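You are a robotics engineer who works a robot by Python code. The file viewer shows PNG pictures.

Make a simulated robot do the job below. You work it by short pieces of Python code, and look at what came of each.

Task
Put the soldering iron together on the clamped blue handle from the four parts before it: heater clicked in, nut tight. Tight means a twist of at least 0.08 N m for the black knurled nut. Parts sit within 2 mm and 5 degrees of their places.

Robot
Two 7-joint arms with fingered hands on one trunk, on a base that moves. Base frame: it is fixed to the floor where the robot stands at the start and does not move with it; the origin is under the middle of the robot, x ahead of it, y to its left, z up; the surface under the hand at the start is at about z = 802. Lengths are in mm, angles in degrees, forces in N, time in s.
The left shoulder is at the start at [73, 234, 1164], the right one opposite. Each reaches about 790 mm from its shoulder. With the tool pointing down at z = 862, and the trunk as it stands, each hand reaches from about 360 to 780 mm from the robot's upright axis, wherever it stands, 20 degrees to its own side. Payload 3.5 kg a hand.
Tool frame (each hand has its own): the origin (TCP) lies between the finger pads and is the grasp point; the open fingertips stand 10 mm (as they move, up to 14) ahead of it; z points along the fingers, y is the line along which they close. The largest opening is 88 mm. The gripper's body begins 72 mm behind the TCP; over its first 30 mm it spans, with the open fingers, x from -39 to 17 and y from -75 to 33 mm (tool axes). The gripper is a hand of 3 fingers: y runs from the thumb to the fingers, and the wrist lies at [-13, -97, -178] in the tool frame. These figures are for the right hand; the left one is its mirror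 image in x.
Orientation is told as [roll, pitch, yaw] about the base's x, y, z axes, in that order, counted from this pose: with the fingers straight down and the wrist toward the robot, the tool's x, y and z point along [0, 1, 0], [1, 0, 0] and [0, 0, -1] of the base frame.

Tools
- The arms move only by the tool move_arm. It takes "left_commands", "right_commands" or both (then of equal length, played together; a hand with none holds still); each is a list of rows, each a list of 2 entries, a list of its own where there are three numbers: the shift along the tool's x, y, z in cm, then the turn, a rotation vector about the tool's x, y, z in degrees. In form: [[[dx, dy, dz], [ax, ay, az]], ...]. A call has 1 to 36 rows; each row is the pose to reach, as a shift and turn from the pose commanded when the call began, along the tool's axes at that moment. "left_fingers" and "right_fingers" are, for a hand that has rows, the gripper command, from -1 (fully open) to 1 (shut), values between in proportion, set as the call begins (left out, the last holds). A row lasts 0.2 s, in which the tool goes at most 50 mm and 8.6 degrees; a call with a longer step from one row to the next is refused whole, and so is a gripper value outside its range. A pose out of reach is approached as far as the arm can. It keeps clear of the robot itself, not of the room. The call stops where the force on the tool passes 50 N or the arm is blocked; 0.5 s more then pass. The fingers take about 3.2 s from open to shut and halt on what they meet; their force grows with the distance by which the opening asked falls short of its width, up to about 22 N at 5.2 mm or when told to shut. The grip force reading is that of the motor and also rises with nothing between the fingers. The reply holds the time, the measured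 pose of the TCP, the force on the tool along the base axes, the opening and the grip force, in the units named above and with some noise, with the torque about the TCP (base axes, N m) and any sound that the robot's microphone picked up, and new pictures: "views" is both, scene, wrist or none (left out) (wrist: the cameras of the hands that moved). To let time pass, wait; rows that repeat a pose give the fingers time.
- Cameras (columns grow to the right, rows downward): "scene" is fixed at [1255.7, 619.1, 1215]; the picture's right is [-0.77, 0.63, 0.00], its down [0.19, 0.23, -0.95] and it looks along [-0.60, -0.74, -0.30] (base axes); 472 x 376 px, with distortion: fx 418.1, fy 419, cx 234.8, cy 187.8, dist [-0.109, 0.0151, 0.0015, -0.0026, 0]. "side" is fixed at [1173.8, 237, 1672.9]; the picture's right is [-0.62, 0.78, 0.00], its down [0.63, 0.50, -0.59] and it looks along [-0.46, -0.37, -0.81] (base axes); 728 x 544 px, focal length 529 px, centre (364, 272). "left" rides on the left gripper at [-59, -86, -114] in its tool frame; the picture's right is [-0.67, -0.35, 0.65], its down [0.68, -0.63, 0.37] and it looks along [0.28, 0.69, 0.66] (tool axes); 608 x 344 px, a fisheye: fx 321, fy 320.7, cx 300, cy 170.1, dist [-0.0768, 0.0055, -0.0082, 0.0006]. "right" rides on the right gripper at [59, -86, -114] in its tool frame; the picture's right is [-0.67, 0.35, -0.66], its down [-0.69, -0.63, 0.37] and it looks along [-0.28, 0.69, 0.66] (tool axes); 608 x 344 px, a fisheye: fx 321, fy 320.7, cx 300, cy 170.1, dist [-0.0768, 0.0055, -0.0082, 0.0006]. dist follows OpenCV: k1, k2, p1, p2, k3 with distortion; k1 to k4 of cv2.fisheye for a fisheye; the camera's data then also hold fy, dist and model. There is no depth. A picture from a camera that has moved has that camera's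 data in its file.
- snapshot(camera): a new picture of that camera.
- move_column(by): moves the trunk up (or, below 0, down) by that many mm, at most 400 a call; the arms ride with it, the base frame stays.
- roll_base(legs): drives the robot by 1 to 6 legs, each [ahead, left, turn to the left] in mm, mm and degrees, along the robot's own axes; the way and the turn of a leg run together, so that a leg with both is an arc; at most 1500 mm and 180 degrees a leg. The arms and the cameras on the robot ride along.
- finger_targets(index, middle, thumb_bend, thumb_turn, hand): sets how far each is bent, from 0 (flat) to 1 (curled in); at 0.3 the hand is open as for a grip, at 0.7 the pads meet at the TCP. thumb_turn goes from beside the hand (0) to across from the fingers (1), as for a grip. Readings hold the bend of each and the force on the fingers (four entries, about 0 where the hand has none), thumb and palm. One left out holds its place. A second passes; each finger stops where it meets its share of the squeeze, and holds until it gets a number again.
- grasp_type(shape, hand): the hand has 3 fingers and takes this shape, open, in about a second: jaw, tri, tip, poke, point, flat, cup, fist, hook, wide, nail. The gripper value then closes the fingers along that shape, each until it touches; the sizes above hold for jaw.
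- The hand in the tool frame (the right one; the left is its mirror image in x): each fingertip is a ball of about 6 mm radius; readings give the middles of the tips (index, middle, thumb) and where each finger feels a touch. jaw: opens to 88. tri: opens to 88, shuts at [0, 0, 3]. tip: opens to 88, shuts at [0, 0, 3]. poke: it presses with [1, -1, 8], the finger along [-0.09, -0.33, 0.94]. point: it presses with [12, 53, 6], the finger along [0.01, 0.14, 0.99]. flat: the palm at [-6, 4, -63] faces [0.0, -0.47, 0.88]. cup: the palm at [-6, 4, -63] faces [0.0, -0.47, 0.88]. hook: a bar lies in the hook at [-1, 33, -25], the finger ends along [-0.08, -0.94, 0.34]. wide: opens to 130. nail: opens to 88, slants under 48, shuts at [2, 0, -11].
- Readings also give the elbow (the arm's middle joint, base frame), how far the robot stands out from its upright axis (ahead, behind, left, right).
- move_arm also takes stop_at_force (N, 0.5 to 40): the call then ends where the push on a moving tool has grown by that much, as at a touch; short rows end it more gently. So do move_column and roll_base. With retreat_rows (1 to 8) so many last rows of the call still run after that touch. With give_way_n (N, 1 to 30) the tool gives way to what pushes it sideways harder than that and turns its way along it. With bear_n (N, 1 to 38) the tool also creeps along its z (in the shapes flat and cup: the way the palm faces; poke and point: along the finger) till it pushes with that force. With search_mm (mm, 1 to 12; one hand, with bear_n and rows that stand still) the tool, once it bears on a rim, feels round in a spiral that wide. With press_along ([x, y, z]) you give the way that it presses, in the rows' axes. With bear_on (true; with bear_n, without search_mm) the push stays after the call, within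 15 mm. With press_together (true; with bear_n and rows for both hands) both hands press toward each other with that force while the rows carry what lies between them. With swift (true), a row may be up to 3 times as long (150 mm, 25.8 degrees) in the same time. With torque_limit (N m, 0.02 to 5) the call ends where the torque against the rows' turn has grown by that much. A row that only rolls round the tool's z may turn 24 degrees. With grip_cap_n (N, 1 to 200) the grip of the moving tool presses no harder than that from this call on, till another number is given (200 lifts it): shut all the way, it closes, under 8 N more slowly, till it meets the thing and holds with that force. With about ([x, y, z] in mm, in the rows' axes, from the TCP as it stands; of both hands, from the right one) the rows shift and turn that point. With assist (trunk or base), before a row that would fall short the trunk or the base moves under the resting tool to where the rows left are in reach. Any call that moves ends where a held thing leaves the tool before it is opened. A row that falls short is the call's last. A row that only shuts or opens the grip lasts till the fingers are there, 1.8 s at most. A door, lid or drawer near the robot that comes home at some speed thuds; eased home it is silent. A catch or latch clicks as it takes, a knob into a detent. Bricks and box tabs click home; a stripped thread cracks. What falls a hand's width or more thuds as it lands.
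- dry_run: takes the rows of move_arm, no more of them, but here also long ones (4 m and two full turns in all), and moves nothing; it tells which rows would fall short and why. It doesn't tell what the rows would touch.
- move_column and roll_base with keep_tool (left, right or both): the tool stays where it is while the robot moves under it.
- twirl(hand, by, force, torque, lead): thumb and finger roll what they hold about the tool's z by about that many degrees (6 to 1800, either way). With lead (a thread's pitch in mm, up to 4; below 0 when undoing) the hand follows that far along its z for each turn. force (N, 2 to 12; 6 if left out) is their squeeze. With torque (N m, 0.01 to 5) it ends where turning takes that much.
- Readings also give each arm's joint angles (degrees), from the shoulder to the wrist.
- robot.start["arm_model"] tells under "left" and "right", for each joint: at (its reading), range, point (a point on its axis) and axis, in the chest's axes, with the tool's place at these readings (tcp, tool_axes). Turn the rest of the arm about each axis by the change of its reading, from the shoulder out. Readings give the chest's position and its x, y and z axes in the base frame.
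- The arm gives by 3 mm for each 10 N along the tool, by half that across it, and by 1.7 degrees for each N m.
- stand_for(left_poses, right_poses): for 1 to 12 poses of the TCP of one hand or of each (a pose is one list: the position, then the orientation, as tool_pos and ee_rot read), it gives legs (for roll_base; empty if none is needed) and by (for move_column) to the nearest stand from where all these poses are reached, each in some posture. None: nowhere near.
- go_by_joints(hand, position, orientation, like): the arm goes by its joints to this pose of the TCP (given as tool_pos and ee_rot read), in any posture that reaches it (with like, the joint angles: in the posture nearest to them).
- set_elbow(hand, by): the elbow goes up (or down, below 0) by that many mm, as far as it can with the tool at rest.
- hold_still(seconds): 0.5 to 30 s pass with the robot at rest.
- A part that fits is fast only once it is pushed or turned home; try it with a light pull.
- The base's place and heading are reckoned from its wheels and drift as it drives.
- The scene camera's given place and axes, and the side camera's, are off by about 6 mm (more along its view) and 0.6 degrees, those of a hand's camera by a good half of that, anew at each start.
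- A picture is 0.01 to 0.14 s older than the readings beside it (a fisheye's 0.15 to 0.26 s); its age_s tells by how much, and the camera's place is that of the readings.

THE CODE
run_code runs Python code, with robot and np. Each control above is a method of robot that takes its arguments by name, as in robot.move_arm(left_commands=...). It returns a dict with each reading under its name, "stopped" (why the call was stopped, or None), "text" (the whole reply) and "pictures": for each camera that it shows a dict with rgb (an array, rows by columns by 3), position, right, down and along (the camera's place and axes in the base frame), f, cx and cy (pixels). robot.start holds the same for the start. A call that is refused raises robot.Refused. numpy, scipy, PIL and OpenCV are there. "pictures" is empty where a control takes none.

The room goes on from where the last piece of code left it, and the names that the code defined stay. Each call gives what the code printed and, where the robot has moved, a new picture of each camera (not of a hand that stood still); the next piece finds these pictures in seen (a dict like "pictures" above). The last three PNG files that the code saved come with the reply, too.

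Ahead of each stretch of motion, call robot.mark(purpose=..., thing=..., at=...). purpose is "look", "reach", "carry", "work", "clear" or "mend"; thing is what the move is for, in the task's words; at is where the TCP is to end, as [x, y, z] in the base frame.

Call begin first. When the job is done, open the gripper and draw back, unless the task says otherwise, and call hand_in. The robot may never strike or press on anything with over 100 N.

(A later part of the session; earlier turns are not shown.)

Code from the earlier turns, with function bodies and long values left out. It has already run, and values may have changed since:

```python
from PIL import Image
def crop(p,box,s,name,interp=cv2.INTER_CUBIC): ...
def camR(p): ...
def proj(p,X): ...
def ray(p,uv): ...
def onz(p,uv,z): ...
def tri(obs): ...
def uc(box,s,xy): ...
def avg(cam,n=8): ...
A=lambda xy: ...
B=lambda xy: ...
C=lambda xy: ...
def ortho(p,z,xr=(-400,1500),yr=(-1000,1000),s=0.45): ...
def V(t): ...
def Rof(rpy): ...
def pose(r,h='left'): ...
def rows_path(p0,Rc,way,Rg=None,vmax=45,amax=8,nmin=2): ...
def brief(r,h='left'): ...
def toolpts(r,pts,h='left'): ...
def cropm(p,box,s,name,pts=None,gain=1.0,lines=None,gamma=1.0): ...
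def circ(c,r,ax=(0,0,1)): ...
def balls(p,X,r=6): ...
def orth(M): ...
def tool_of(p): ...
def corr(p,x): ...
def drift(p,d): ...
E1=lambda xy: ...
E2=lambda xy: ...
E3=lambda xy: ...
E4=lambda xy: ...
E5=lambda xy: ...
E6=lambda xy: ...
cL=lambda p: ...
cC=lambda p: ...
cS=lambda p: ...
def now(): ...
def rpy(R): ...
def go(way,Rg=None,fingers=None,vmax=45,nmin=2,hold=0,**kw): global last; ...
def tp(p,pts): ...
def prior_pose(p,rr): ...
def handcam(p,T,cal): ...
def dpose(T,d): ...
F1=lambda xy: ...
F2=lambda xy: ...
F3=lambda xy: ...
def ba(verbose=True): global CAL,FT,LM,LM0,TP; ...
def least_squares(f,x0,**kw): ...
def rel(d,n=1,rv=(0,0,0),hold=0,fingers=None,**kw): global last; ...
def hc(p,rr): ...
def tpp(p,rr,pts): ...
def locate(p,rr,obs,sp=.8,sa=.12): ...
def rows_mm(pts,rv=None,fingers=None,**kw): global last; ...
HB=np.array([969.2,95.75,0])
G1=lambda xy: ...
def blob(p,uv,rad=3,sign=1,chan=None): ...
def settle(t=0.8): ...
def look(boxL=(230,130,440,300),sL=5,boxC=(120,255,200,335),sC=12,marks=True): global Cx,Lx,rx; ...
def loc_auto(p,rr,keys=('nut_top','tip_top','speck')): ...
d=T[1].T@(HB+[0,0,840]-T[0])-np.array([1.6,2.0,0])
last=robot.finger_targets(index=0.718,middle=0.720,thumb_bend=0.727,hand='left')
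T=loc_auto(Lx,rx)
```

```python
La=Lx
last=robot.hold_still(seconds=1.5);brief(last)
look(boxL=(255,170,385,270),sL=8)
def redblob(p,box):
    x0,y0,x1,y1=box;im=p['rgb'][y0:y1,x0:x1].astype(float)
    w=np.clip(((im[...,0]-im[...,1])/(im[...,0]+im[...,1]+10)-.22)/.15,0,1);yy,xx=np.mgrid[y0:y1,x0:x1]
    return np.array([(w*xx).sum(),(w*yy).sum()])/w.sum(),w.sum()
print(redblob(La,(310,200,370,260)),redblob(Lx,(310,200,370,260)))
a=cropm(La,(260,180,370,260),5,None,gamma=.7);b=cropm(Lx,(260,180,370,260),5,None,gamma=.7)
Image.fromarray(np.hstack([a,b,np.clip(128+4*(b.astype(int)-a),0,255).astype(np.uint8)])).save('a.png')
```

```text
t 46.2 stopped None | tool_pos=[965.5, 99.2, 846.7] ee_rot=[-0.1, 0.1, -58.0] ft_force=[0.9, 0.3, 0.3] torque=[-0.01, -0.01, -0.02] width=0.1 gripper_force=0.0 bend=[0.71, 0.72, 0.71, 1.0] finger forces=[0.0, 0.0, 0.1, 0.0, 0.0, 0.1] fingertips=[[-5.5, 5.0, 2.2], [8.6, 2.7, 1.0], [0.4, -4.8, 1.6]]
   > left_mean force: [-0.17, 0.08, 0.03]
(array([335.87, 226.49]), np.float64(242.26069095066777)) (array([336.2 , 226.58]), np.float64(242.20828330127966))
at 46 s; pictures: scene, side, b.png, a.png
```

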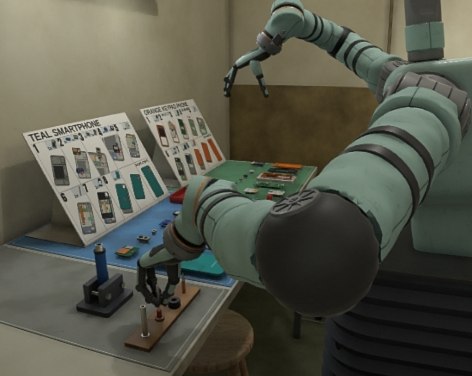

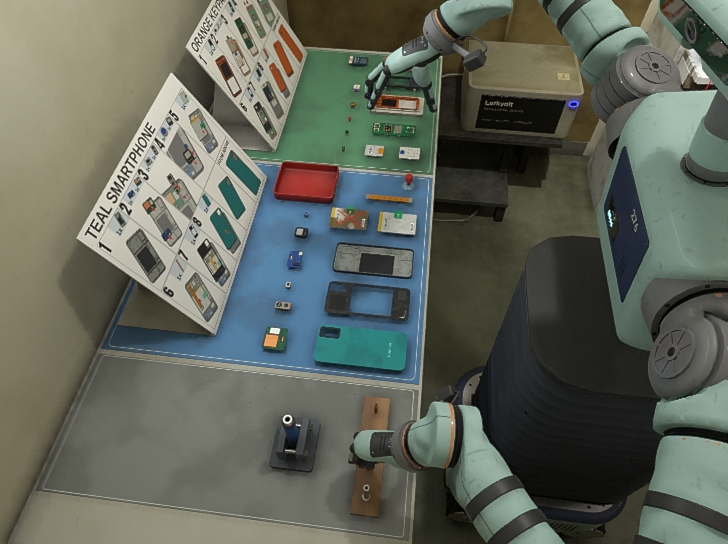

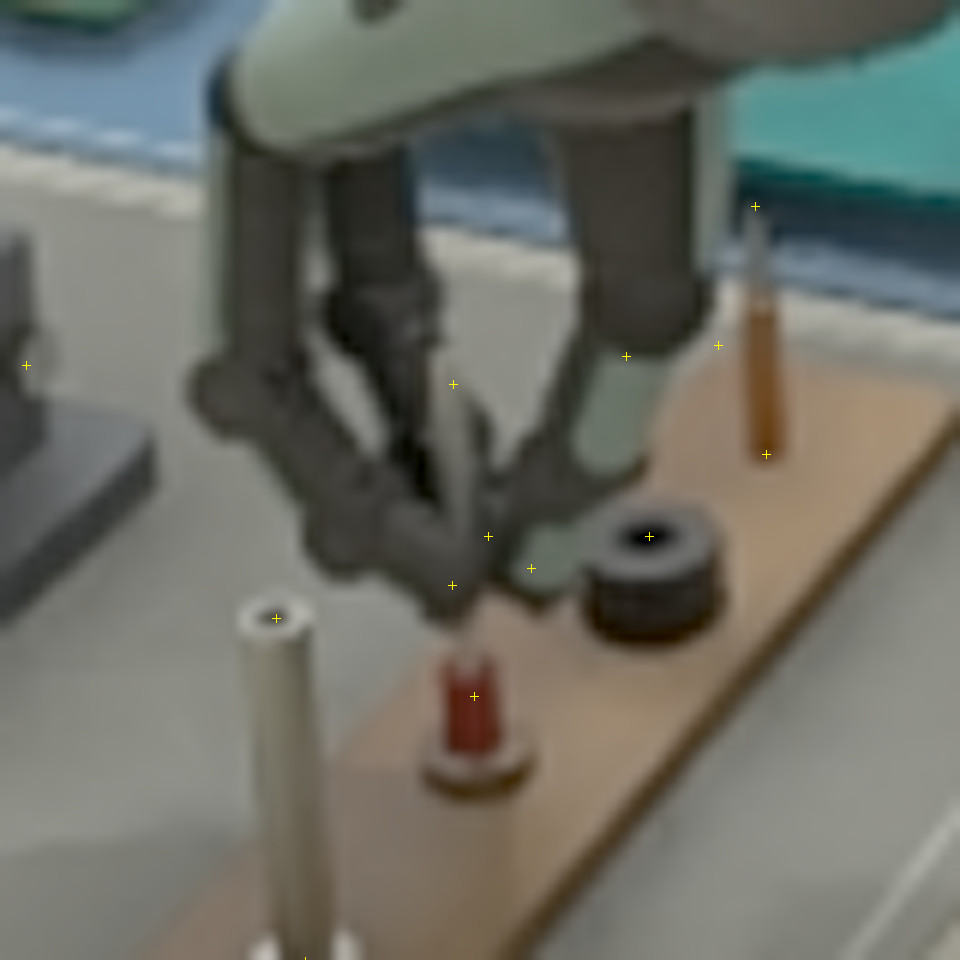

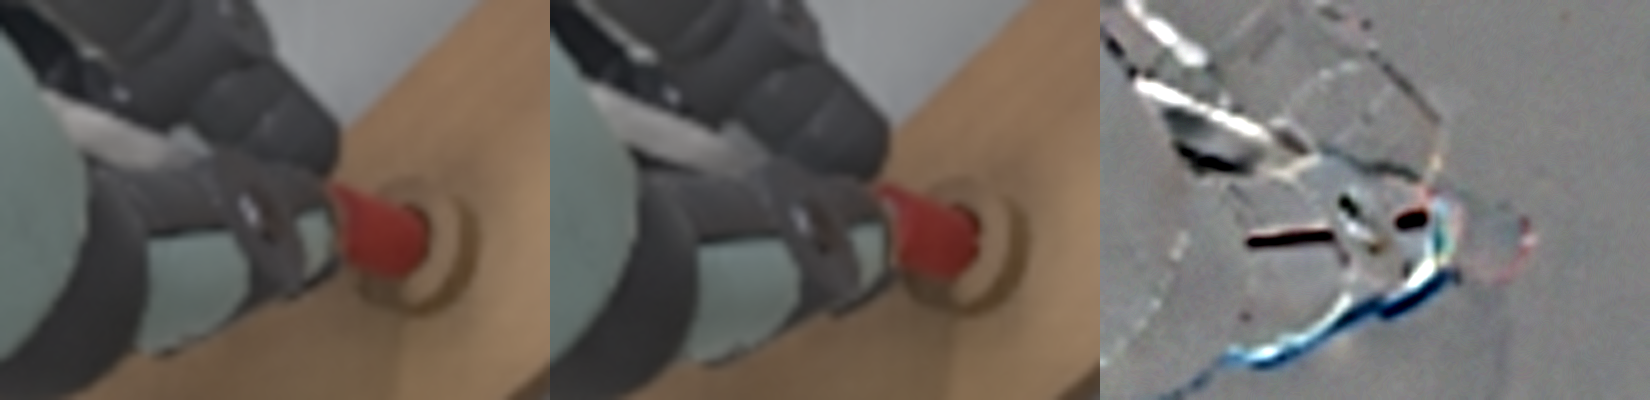

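```python
robot.mark(purpose='mend',thing='heater',at=[965.3,99.4,842.7])
rel([0,0,3.3],n=2)
last=robot.finger_targets(middle=0.63,thumb_bend=0.66,thumb_turn=0.94,hand='left');brief(last)
last=robot.finger_targets(index=0.66,hand='left');brief(last)
look(boxL=(255,170,385,270),sL=8)
T=loc_auto(Lx,rx);print(T[1].T@(HB+[0,0,840]-T[0]))
```

```text
t 47.1 stopped None | tool_pos=[966.4, 99.6, 841.9] ee_rot=[-0.1, 0.1, -58.0] ft_force=[0.8, -0.4, -0.2] torque=[-0.01, 0.02, 0.02] width=0.1 gripper_force=0.0 bend=[0.71, 0.72, 0.71, 1.0] finger forces=[0.0, 0.0, 0.1, 0.0, 0.1, 0.0] fingertips=[[-5.5, 5.0, 2.2], [8.6, 2.7, 1.0], [0.5, -4.3, 2.1]]
   > left joints allow a turn about the tool's z of: [290.0, -50.0]
t 48.4 stopped None | tool_pos=[966.4, 99.6, 842.0] ee_rot=[-0.1, 0.1, -58.0] ft_force=[0.2, 0.2, 0.3] torque=[0.02, 0.01, -0.01] width=0.2 gripper_force=0.0 bend=[0.71, 0.68, 0.65, 0.98] finger forces=[0.0, 0.1, 0.1, 0.1, 0.1, 0.1] fingertips=[[-5.8, 3.4, 1.8], [8.6, 9.0, 2.5], [-4.9, -11.4, 3.3]]
   > left_mean force: [-0.05, -0.08, 0.06]
t 49.4 stopped None | tool_pos=[966.9, 99.1, 843.3] ee_rot=[-0.1, 0.1, -58.0] ft_force=[-0.3, -0.9, 0.9] torque=[-0.03, -0.01, 0.01] width=5.9 gripper_force=0.1 bend=[0.67, 0.63, 0.65, 0.98] finger forces=[0.0, 0.0, 0.1, 0.0, 0.0, 0.1] fingertips=[[-5.1, 8.5, 3.2], [9.7, 14.3, 3.1], [-6.7, -11.8, 3.3]]
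   > left_mean force: [-0.05, -0.34, -0.06]
[('nut_top', array([390.1, 173.3])), ('tip_top', array([425.2,  72.5])), ('speck', array([444.6,  60.6]))]
located [965.35  99.44 842.25] [ -0.04   0.09 -58.05] d [-0.87  0.21 -0.57 -0.   -0.02 -0.04] cost 1.32
[1.32 5.17 2.24]
at 49 s; pictures: scene, left, side, a.png, b.png
```

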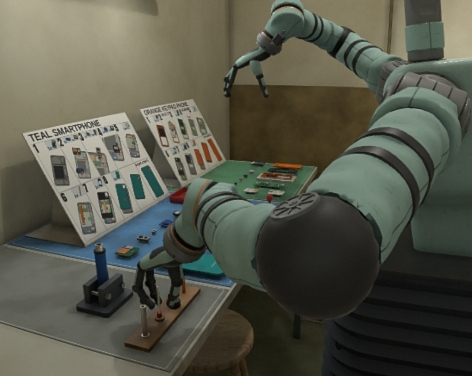

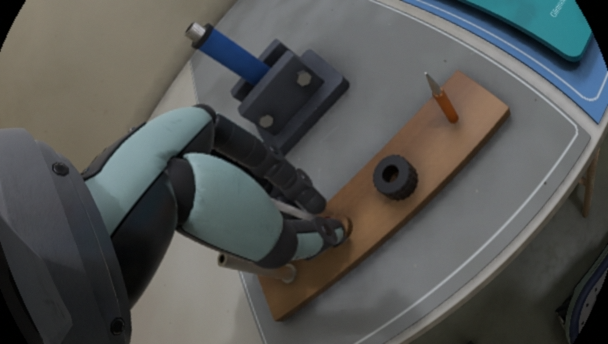

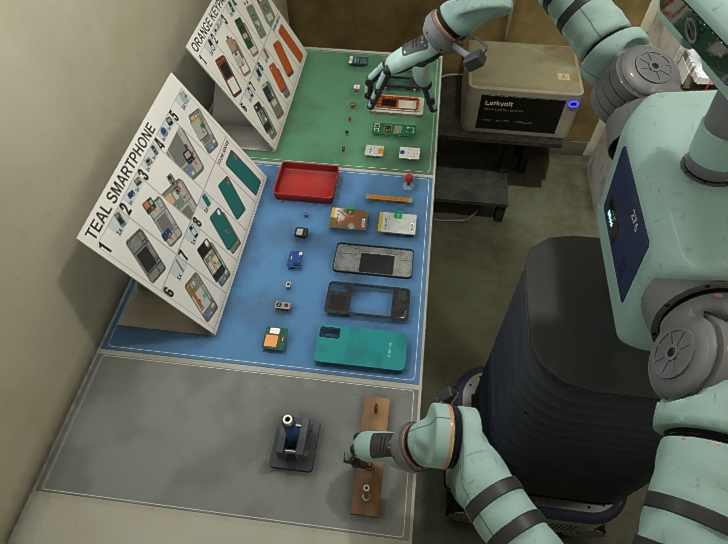

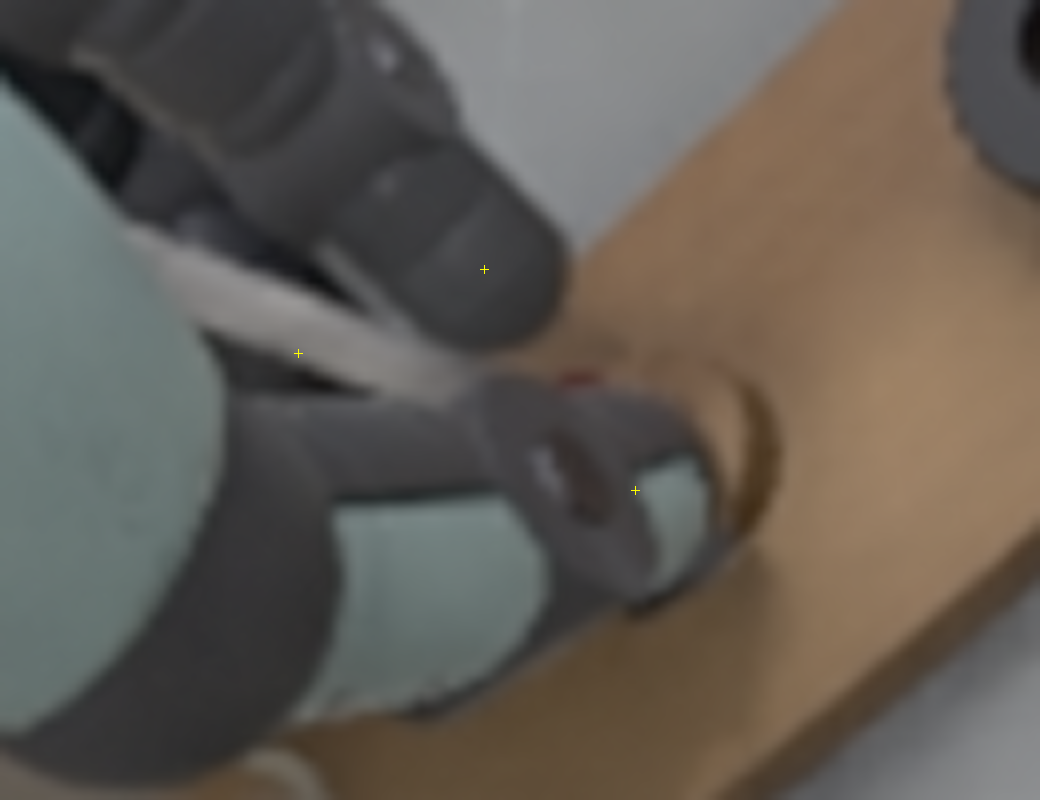

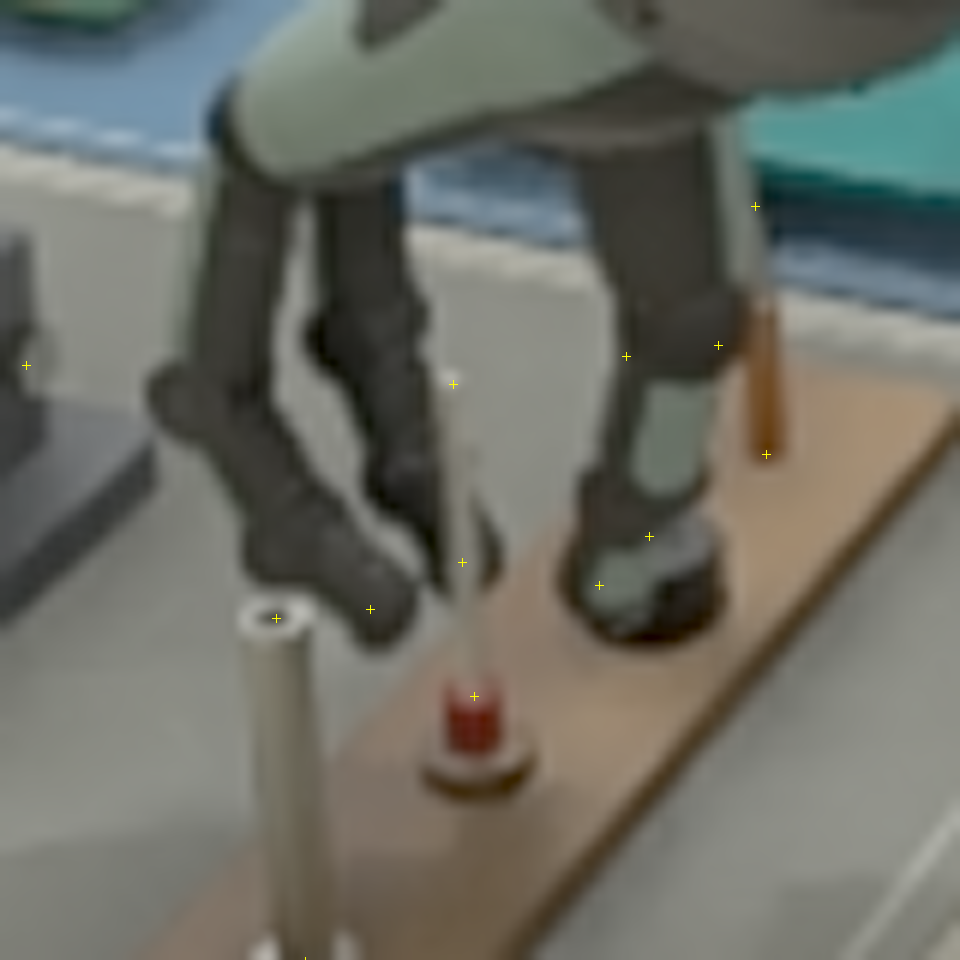

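```python
robot.mark(purpose='mend',thing='heater',at=[974,98,852])
rows_mm([(0,3,-2),(1.5,5.5,-6),(5,5.8,-9),(6.7,5.8,-10),(6.7,5.8,-10)],grip_cap_n=8)
look(boxL=(255,170,385,270),sL=8)
T=loc_auto(Lx,rx);print(T[1].T@(HB+[0,0,850]-T[0]))
c=handcam(Lx,T,CAL[:6])
ft=T[0]+np.array(rx['left_fingertips'])@T[1].T
cropm(c,(275,170,405,270),8,'a.png',ft,lines=[np.array([HB+[0,0,z] for z in np.linspace(810,871.3,9)])]+balls(c,ft,5.2),gamma=.7);None
```

```text
t 50.5 stopped None | tool_pos=[974.9, 97.9, 853.2] ee_rot=[-0.1, 0.1, -58.2] ft_force=[0.2, 0.6, -0.1] torque=[-0.02, 0.04, 0.0] width=7.3 gripper_force=0.1 bend=[0.67, 0.63, 0.65, 0.98] finger forces=[0.1, 0.1, 0.0, 0.0, 0.0, 0.1] fingertips=[[-4.4, 9.8, 2.8], [9.7, 14.3, 3.1], [-6.7, -11.8, 3.3]]
   > left joints allow a turn about the tool's z of: [290.0, -50.0]
[('nut_top', array([409.9, 180.4])), ('tip_top', array([446.7,  83.4])), ('speck', array([459. ,  68.5]))]
located [972.41  97.2  852.14] [ -0.03   0.05 -58.18] d [-2.27 -0.36 -0.72 -0.01 -0.01 -0.03] cost 5.09
[-3.49 -0.46  2.14]
at 51 s; pictures: scene, left, side, b.png, a.png
```

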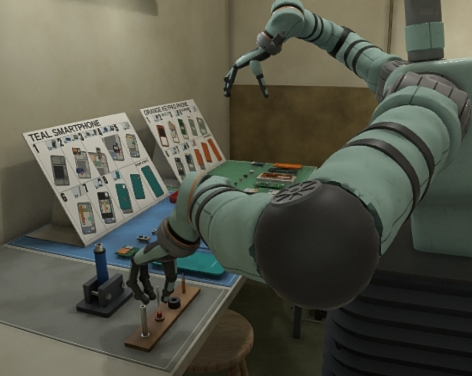

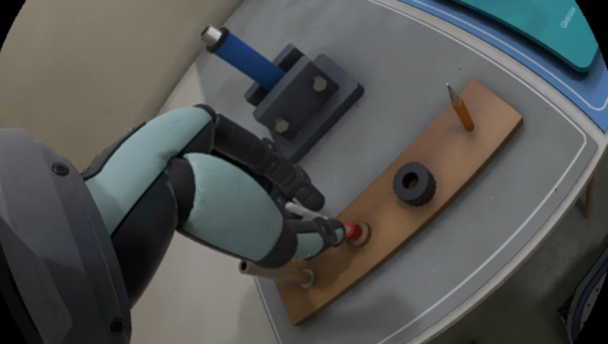

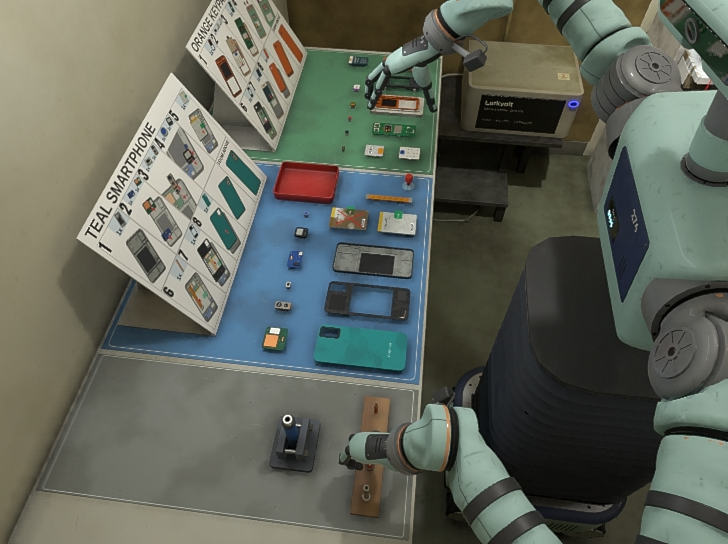

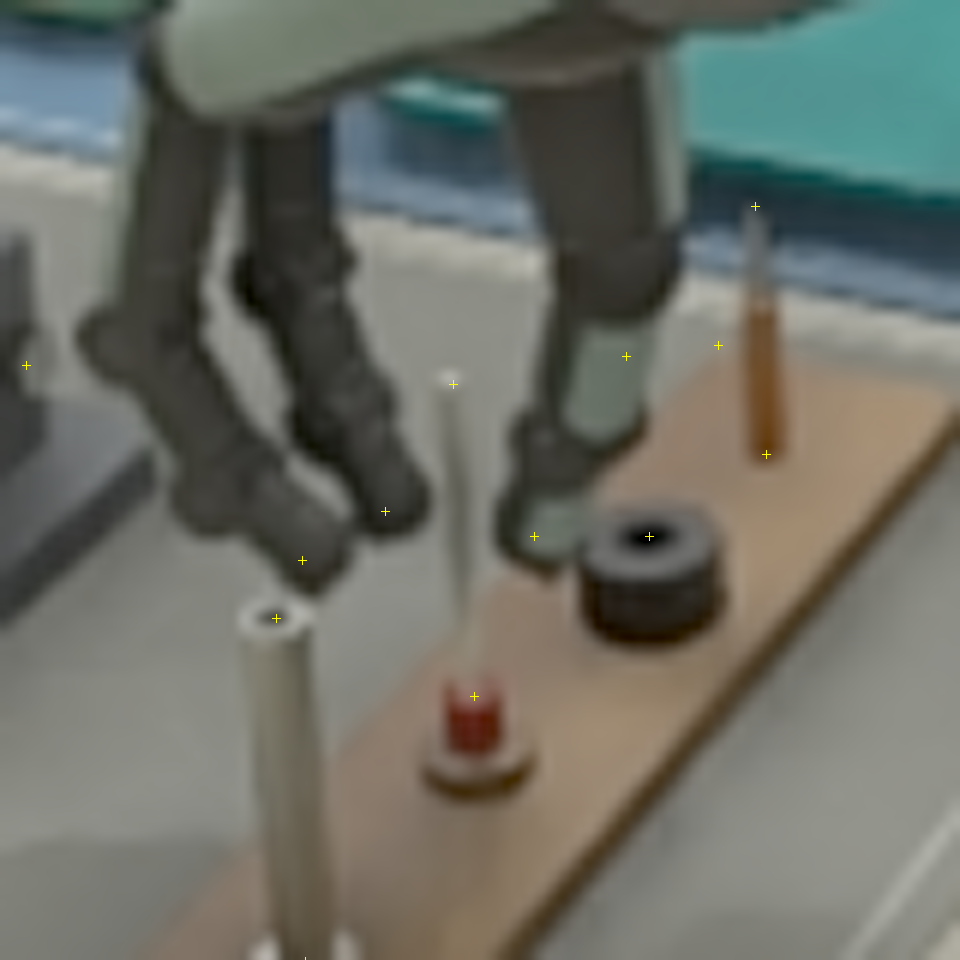

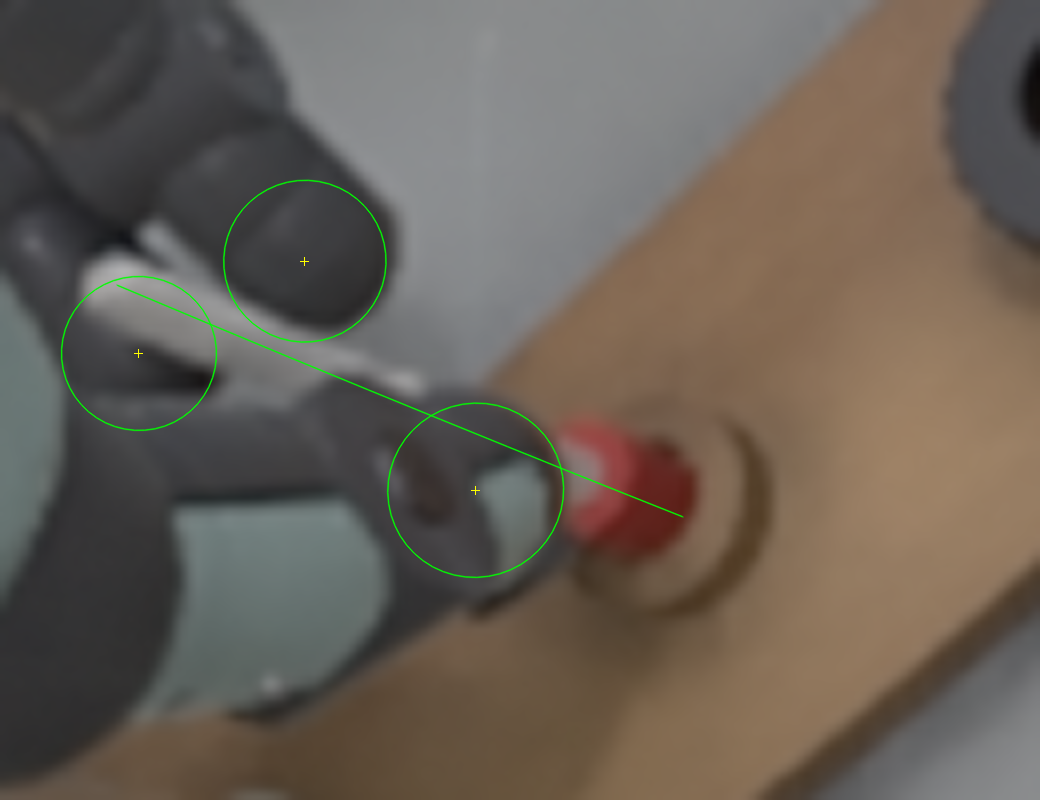

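```python
last=robot.finger_targets(index=0.70,thumb_bend=0.70,hand='left');brief(last)
look(boxL=(275,170,405,270),sL=8)
T=loc_auto(Lx,rx);print(T[1].T@(HB+[0,0,850]-T[0]))
c=handcam(Lx,T,CAL[:6])
ft=T[0]+np.array(rx['left_fingertips'])@T[1].T
cropm(c,(275,170,405,270),8,'a.png',ft,lines=[np.array([HB+[0,0,z] for z in np.linspace(810,871.3,9)])]+balls(c,ft,5.2),gamma=.7);None
```

```text
t 51.8 stopped None | tool_pos=[974.8, 97.9, 853.1] ee_rot=[-0.1, 0.1, -58.1] ft_force=[-0.6, -0.3, 0.0] torque=[0.03, 0.01, 0.0] width=0.0 gripper_force=0.8 bend=[0.69, 0.63, 0.71, 0.98] finger forces=[1.2, 0.1, 0.1, 0.0, 1.2, 0.0] fingertips=[[-3.9, 6.6, 4.0], [9.7, 14.3, 3.1], [-7.1, -7.2, 3.1]]
   > left_mean force: [-0.23, -0.18, 0.04]
   > left_touch: [[-3.1, 2.9, 4.0], -, [-4.9, -1.8, 2.3]]
[('nut_top', array([412.7, 179.8])), ('tip_top', array([449.4,  83.4])), ('speck', array([460.8,  68.5]))]
located [973.63  97.45 852.88] [ -0.04   0.06 -58.11] d [-0.96 -0.1   0.13 -0.02 -0.   -0.03] cost 1.12
[-4.65 -0.89  2.89]
at 52 s; pictures: scene, left, side, b.png, a.png
```

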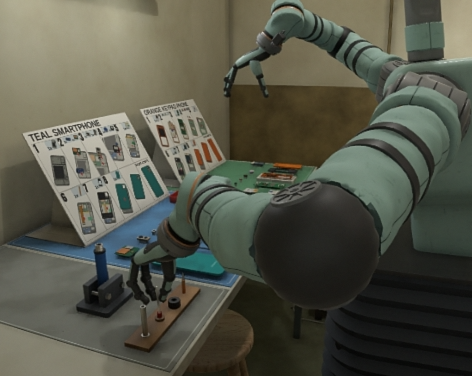

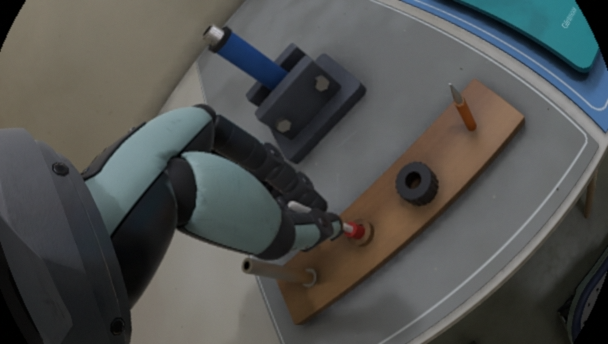

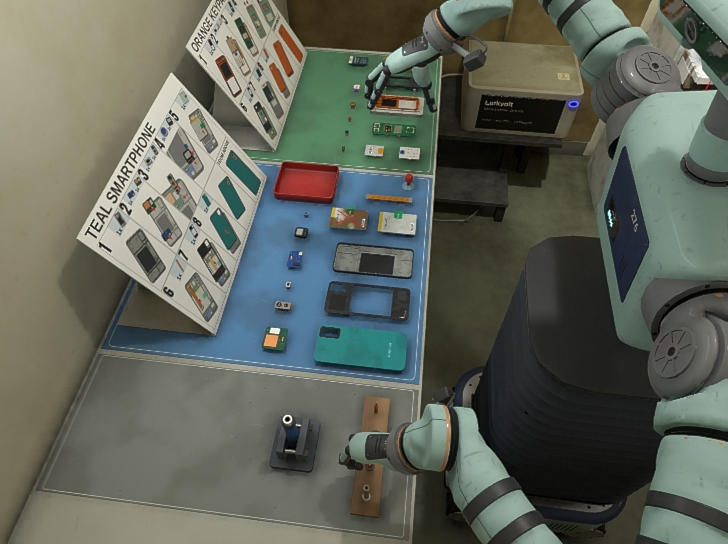

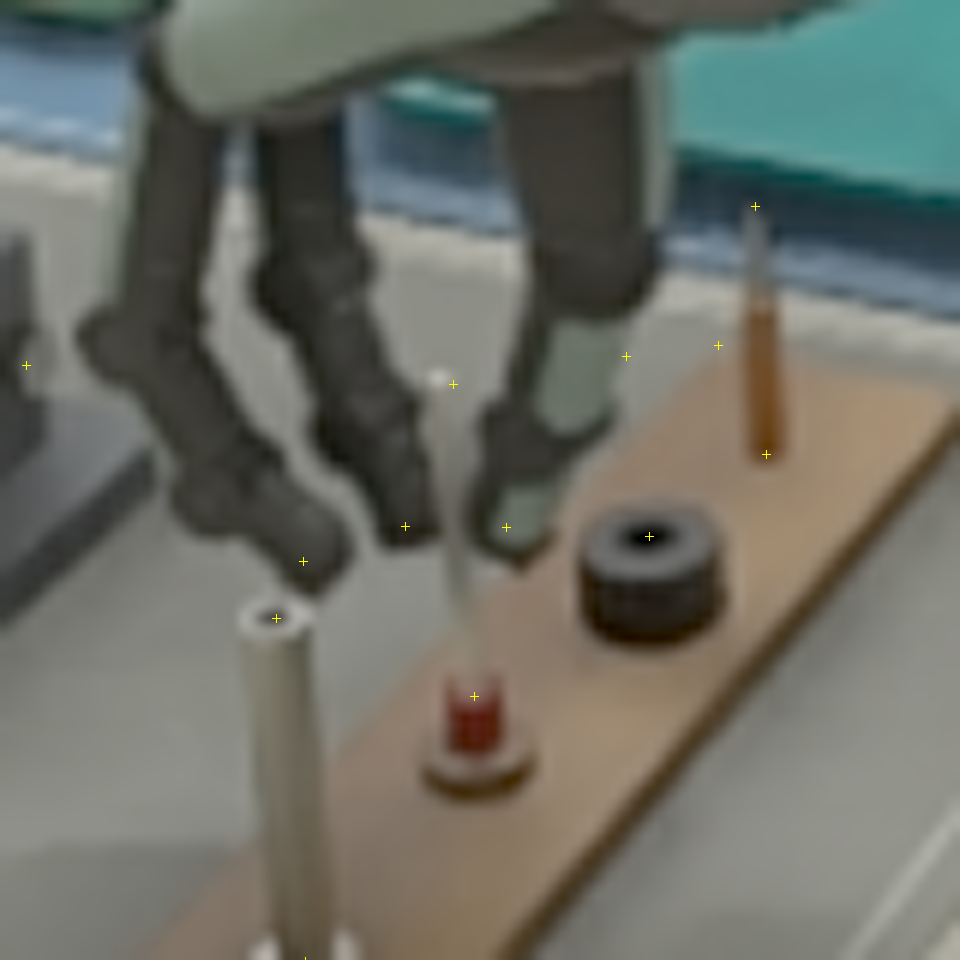

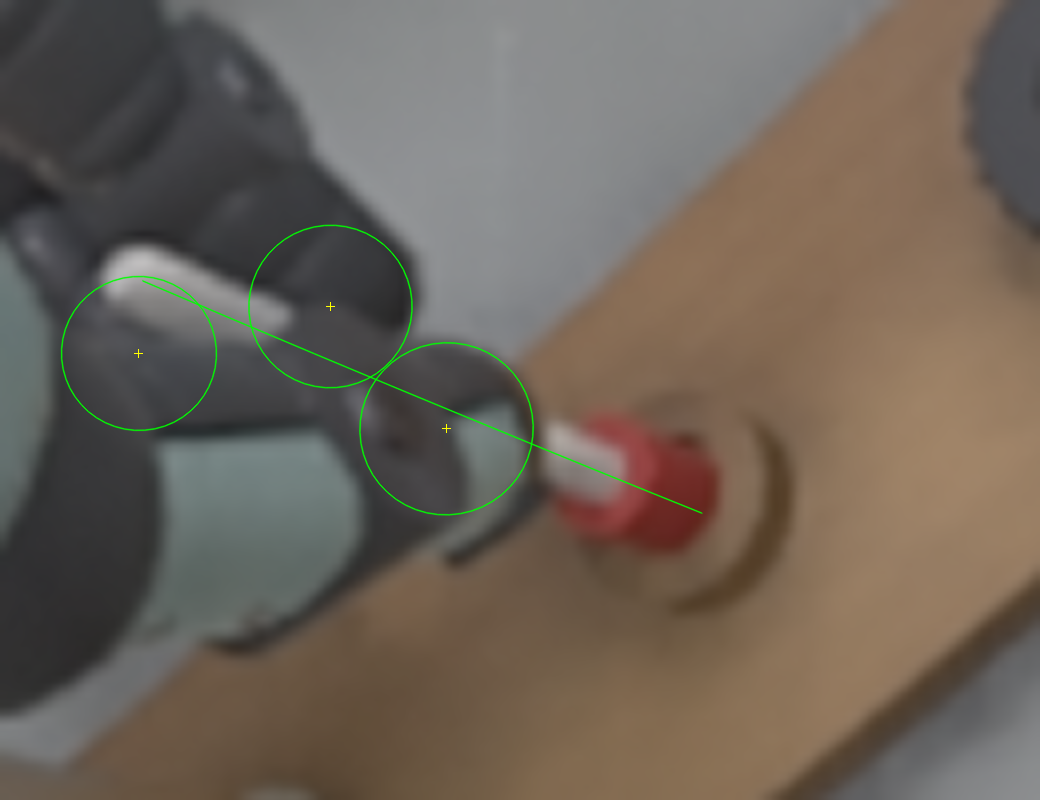

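```python
La=Lx
robot.mark(purpose='carry',thing='heater',at=[973.5,98,856])
rel([0,-.6,-3],n=1,hold=5)
look(boxL=(275,170,405,270),sL=8)
print(redblob(La,(320,200,380,260)),redblob(Lx,(320,200,380,260)))
def cmp(La,Lb,box=(270,180,380,260),s=5,name='a.png'):
    a=cropm(La,box,s,None,gamma=.7);b=cropm(Lb,box,s,None,gamma=.7)
    Image.fromarray(np.hstack([a,b,np.clip(128+4*(b.astype(int)-a),0,255).astype(np.uint8)])).save(name)
cmp(La,Lx)
```

```text
t 53.0 stopped stopped in row 5 (left hand): the held thing left the tool; the commanded pose is now the measured one | tool_pos=[974.6, 100.2, 857.0] ee_rot=[-0.1, 0.1, -58.1] ft_force=[-1.0, -0.3, 0.4] torque=[-0.01, 0.01, -0.02] width=0.5 gripper_force=0.5 bend=[0.7, 0.63, 0.69, 0.98] finger forces=[0.3, 0.1, 0.0, 0.0, 0.2, 0.1] fingertips=[[-4.0, 6.5, 2.2], [9.7, 14.3, 3.1], [-5.6, -9.0, 3.5]]
   > left_mean force: [-0.06, 0.25, 0.01]
   > left joints allow a turn about the tool's z of: [290.0, -50.0]
   > stopped in row 5 (left hand): the held thing left the tool; the commanded pose is now the measured one
(array([355.67, 230.96]), np.float64(211.17922348447098)) (array([358.08, 229.53]), np.float64(187.57756275336612))
at 53 s; pictures: scene, side, b.png, a.png
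```

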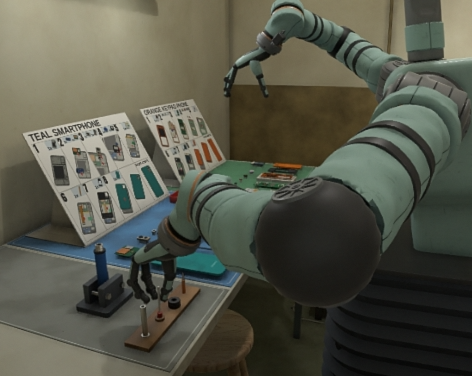

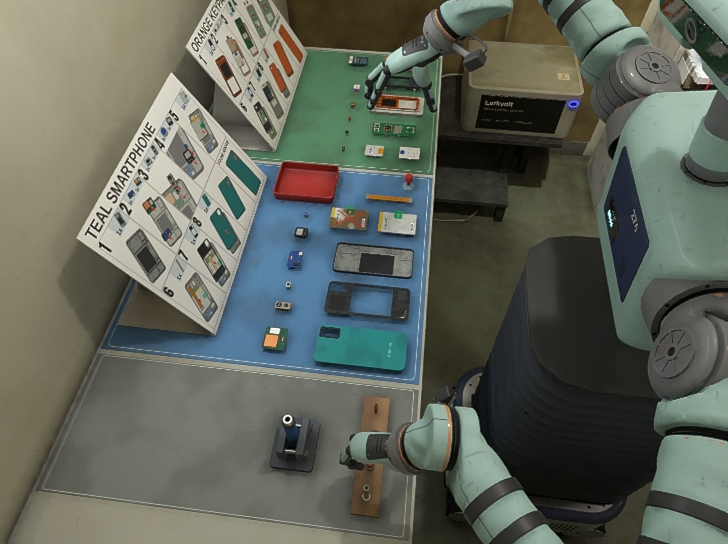

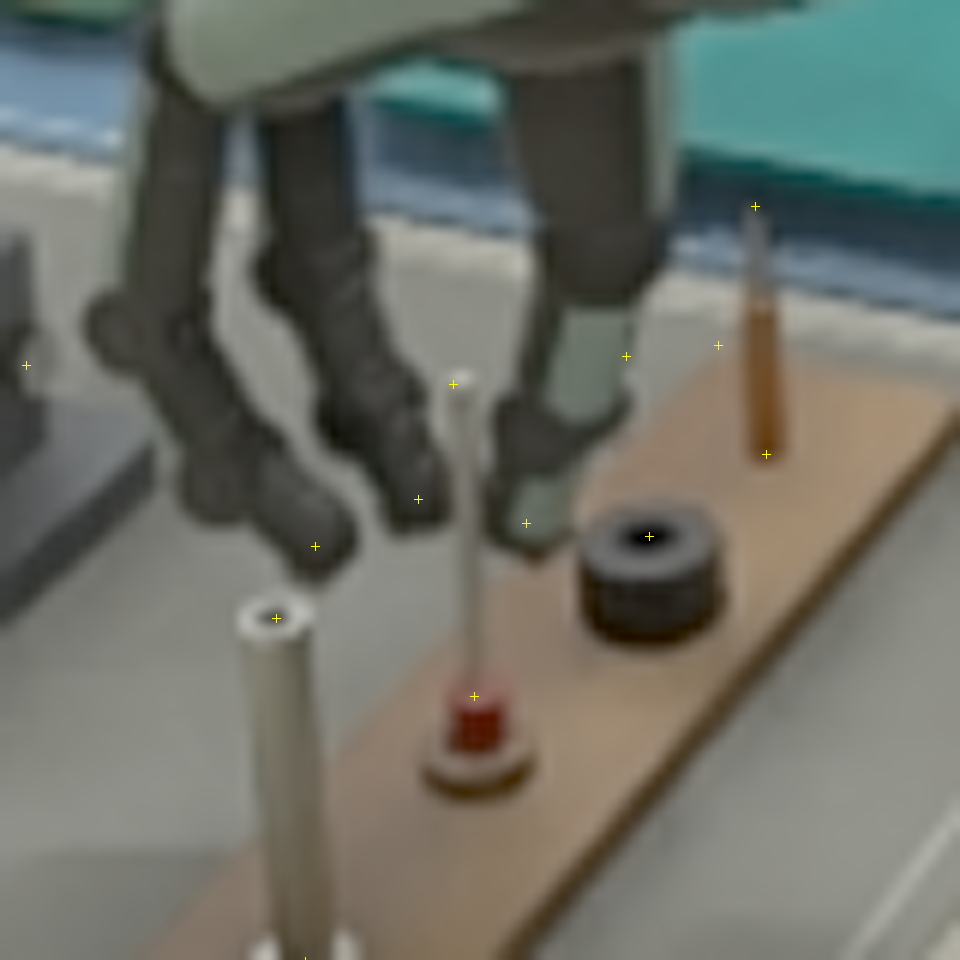

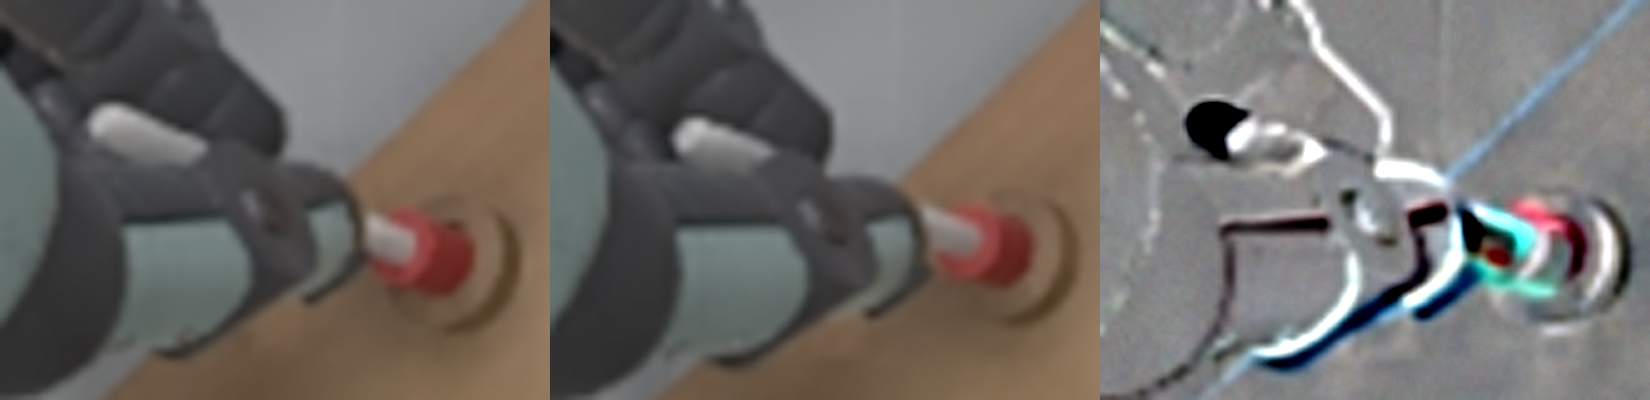

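```python
robot.mark(purpose='mend',thing='heater',at=[974,98.5,856])
rel([0,.6,0],n=1,grip_cap_n=2.5)
last=robot.finger_targets(index=0.72,thumb_bend=0.73,hand='left');brief(last)
look(boxL=(275,170,405,270),sL=8)
T=loc_auto(Lx,rx);print(T[1].T@(HB+[0,0,853]-T[0]))
```

```text
t 53.8 stopped None | tool_pos=[974.5, 98.2, 856.0] ee_rot=[-0.1, 0.1, -58.1] ft_force=[0.0, 0.5, -0.3] torque=[-0.01, -0.04, 0.02] width=0.0 gripper_force=0.5 bend=[0.69, 0.63, 0.7, 0.98] finger forces=[0.6, 0.0, 0.0, 0.0, 0.5, 0.0] fingertips=[[-4.4, 5.5, 4.4], [9.7, 14.3, 3.1], [-6.0, -8.2, 2.5]]
   > left_touch: [[-5.3, 1.0, 3.8], -, [-5.2, -2.8, 3.8]]
   > left joints allow a turn about the tool's z of: [290.0, -50.0]
t 54.8 stopped None | tool_pos=[974.5, 98.1, 856.0] ee_rot=[-0.1, 0.1, -58.1] ft_force=[0.0, 0.0, 0.0] torque=[-0.01, 0.01, 0.0] width=0.0 gripper_force=1.3 bend=[0.66, 0.63, 0.71, 0.97] finger forces=[0.7, 0.0, 0.0, 0.0, 0.6, 0.0] fingertips=[[-4.5, 9.7, 3.8], [9.7, 14.3, 3.1], [-7.9, -6.2, 2.6]]
   > left_mean force: [-0.01, -0.03, 0.2]
   > left_touch: [[-5.9, 3.8, 3.8], -, [-6.1, -0.1, 2.8]]
[('nut_top', array([415.6, 180.3])), ('tip_top', array([452.5,  85.5])), ('speck', array([462.6,  70. ]))]
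located [974.23  98.19 855.84] [ -0.07   0.11 -58.04] d [-0.12 -0.09  0.05 -0.01 -0.   -0.01] cost 0.12
[-5.55 -0.59  2.85]
at 55 s; pictures: scene, side, a.png, b.png
```

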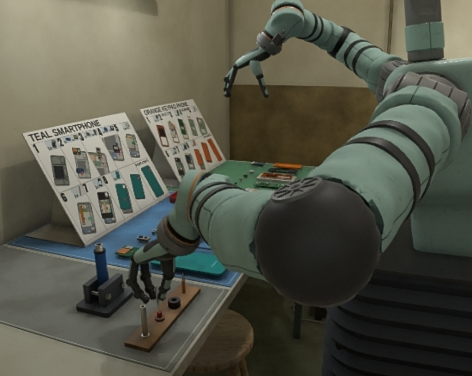

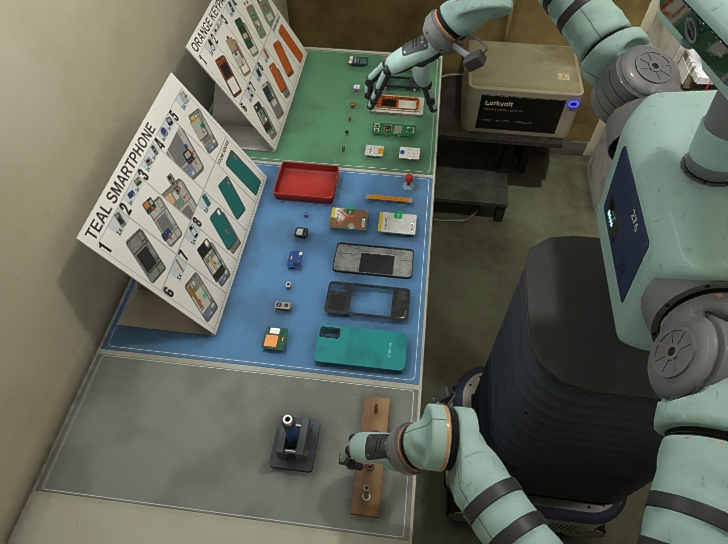

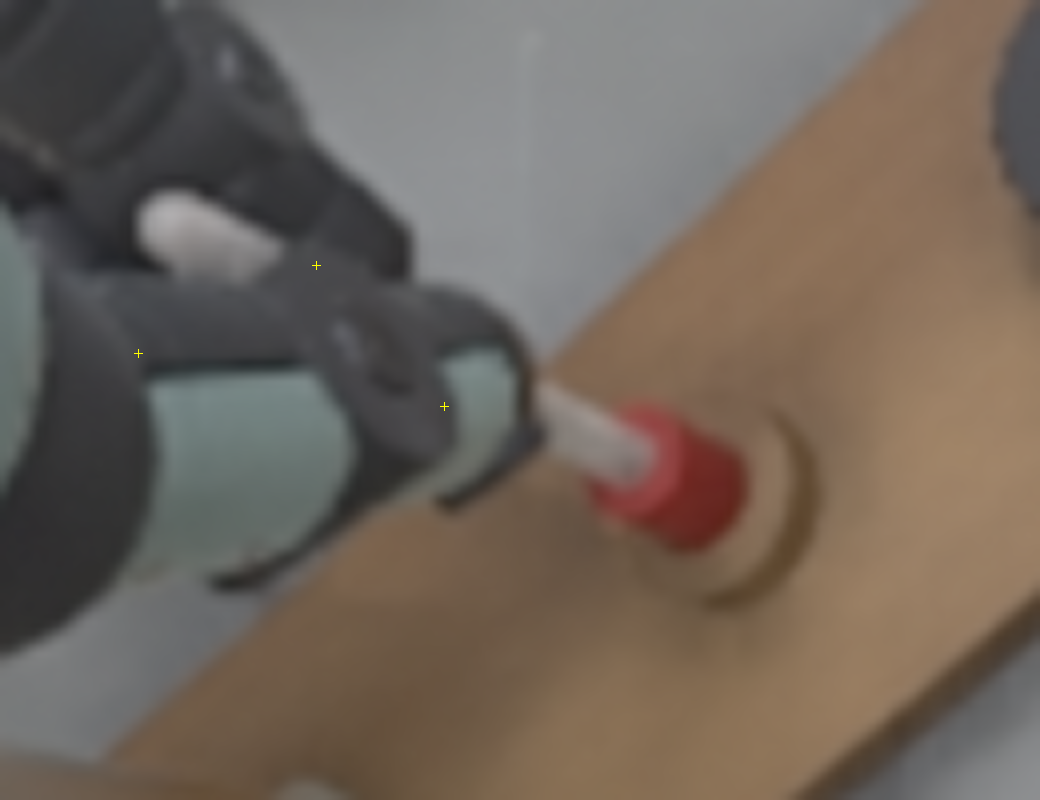

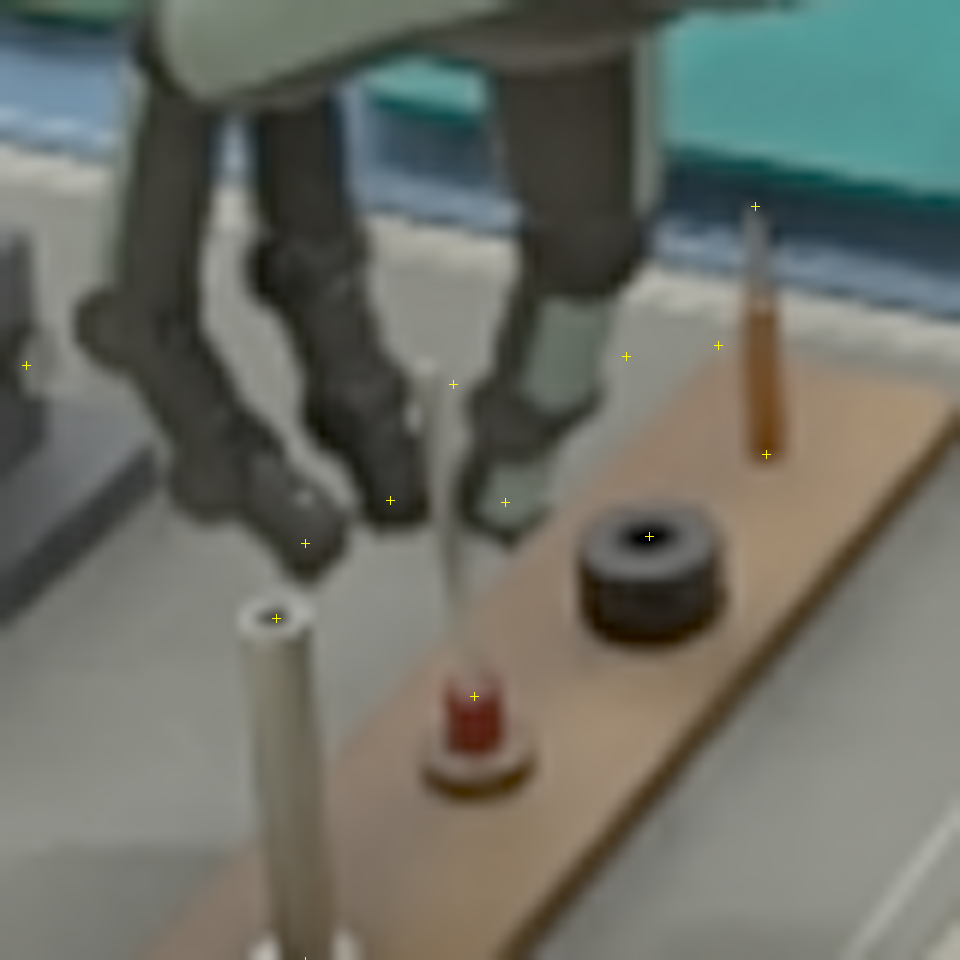

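```python
rel([0,-1.5,0],n=1,grip_cap_n=6)
last=robot.finger_targets(index=0.73,thumb_bend=0.72,thumb_turn=0.955,hand='left');brief(last)
La=avg('left')
robot.mark(purpose='carry',thing='heater',at=[973.5,99.5,859])
rel([0,0,-3],n=1,hold=5)
look(boxL=(275,170,405,270),sL=8)
print(redblob(La,(320,200,380,260)),redblob(Lx,(320,200,380,260)))
cmp(La,Lx,name='c.png')
T=loc_auto(Lx,rx);print(T[1].T@(HB+[0,0,853]-T[0]))
```

```text
t 55.5 stopped None | tool_pos=[974.0, 100.4, 856.2] ee_rot=[-0.1, 0.1, -58.1] ft_force=[0.0, -0.1, 0.5] torque=[-0.02, -0.03, -0.01] width=0.0 gripper_force=1.6 bend=[0.65, 0.63, 0.73, 0.97] finger forces=[1.8, 0.1, 0.0, 0.0, 1.5, 0.1] fingertips=[[-4.8, 10.2, 5.6], [9.7, 14.3, 3.1], [-8.7, -3.3, 1.0]]
   > left_touch: [[-6.3, 4.6, 3.5], -, [-6.7, 2.5, 1.6]]
   > left joints allow a turn about the tool's z of: [290.0, -50.0]
t 56.8 stopped None | tool_pos=[974.1, 100.3, 856.2] ee_rot=[-0.1, 0.1, -58.1] ft_force=[0.7, -0.5, 0.0] torque=[0.03, -0.01, 0.04] width=0.0 gripper_force=2.2 bend=[0.69, 0.63, 0.71, 0.98] finger forces=[2.6, 0.0, 0.0, 0.0, 2.5, 0.0] fingertips=[[-6.1, 6.5, 4.5], [9.7, 14.3, 3.1], [-6.4, -6.4, 2.3]]
   > left_mean force: [-0.02, -0.13, -0.44]
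   > left_touch: [[-5.8, 2.0, 4.2], -, [-5.0, -0.9, 2.0]]
t 58.1 stopped None | tool_pos=[974.0, 99.4, 860.0] ee_rot=[-0.1, 0.1, -58.1] ft_force=[-0.7, -1.1, 0.3] torque=[-0.03, 0.03, -0.02] width=0.0 gripper_force=3.2 bend=[0.67, 0.63, 0.73, 0.98] finger forces=[3.7, 0.0, 0.0, 0.1, 3.3, 0.0] fingertips=[[-6.0, 7.0, 3.6], [9.7, 14.3, 3.1], [-7.1, -5.3, 1.7]]
   > left_mean force: [0.05, -0.17, 0.05]
   > left_touch: [[-5.2, 2.4, 4.0], -, [-5.6, 0.3, 2.1]]
   > left joints allow a turn about the tool's z of: [290.0, -50.0]
(array([357.54, 229.24]), np.float64(197.38718061102037)) (array([358.51, 229.82]), np.float64(230.54478903503775))
[('nut_top', array([415. , 180.9])), ('tip_top', array([451.1,  87.7])), ('speck', array([461.6,  72. ]))]
located [972.81  99.31 858.81] [ -0.04   0.07 -58.08] d [-1.02  0.39 -0.77 -0.   -0.01 -0.04] cost 1.87
[-4.95  1.12  5.81]
at 58 s; pictures: scene, side, a.png, b.png, c.png
```

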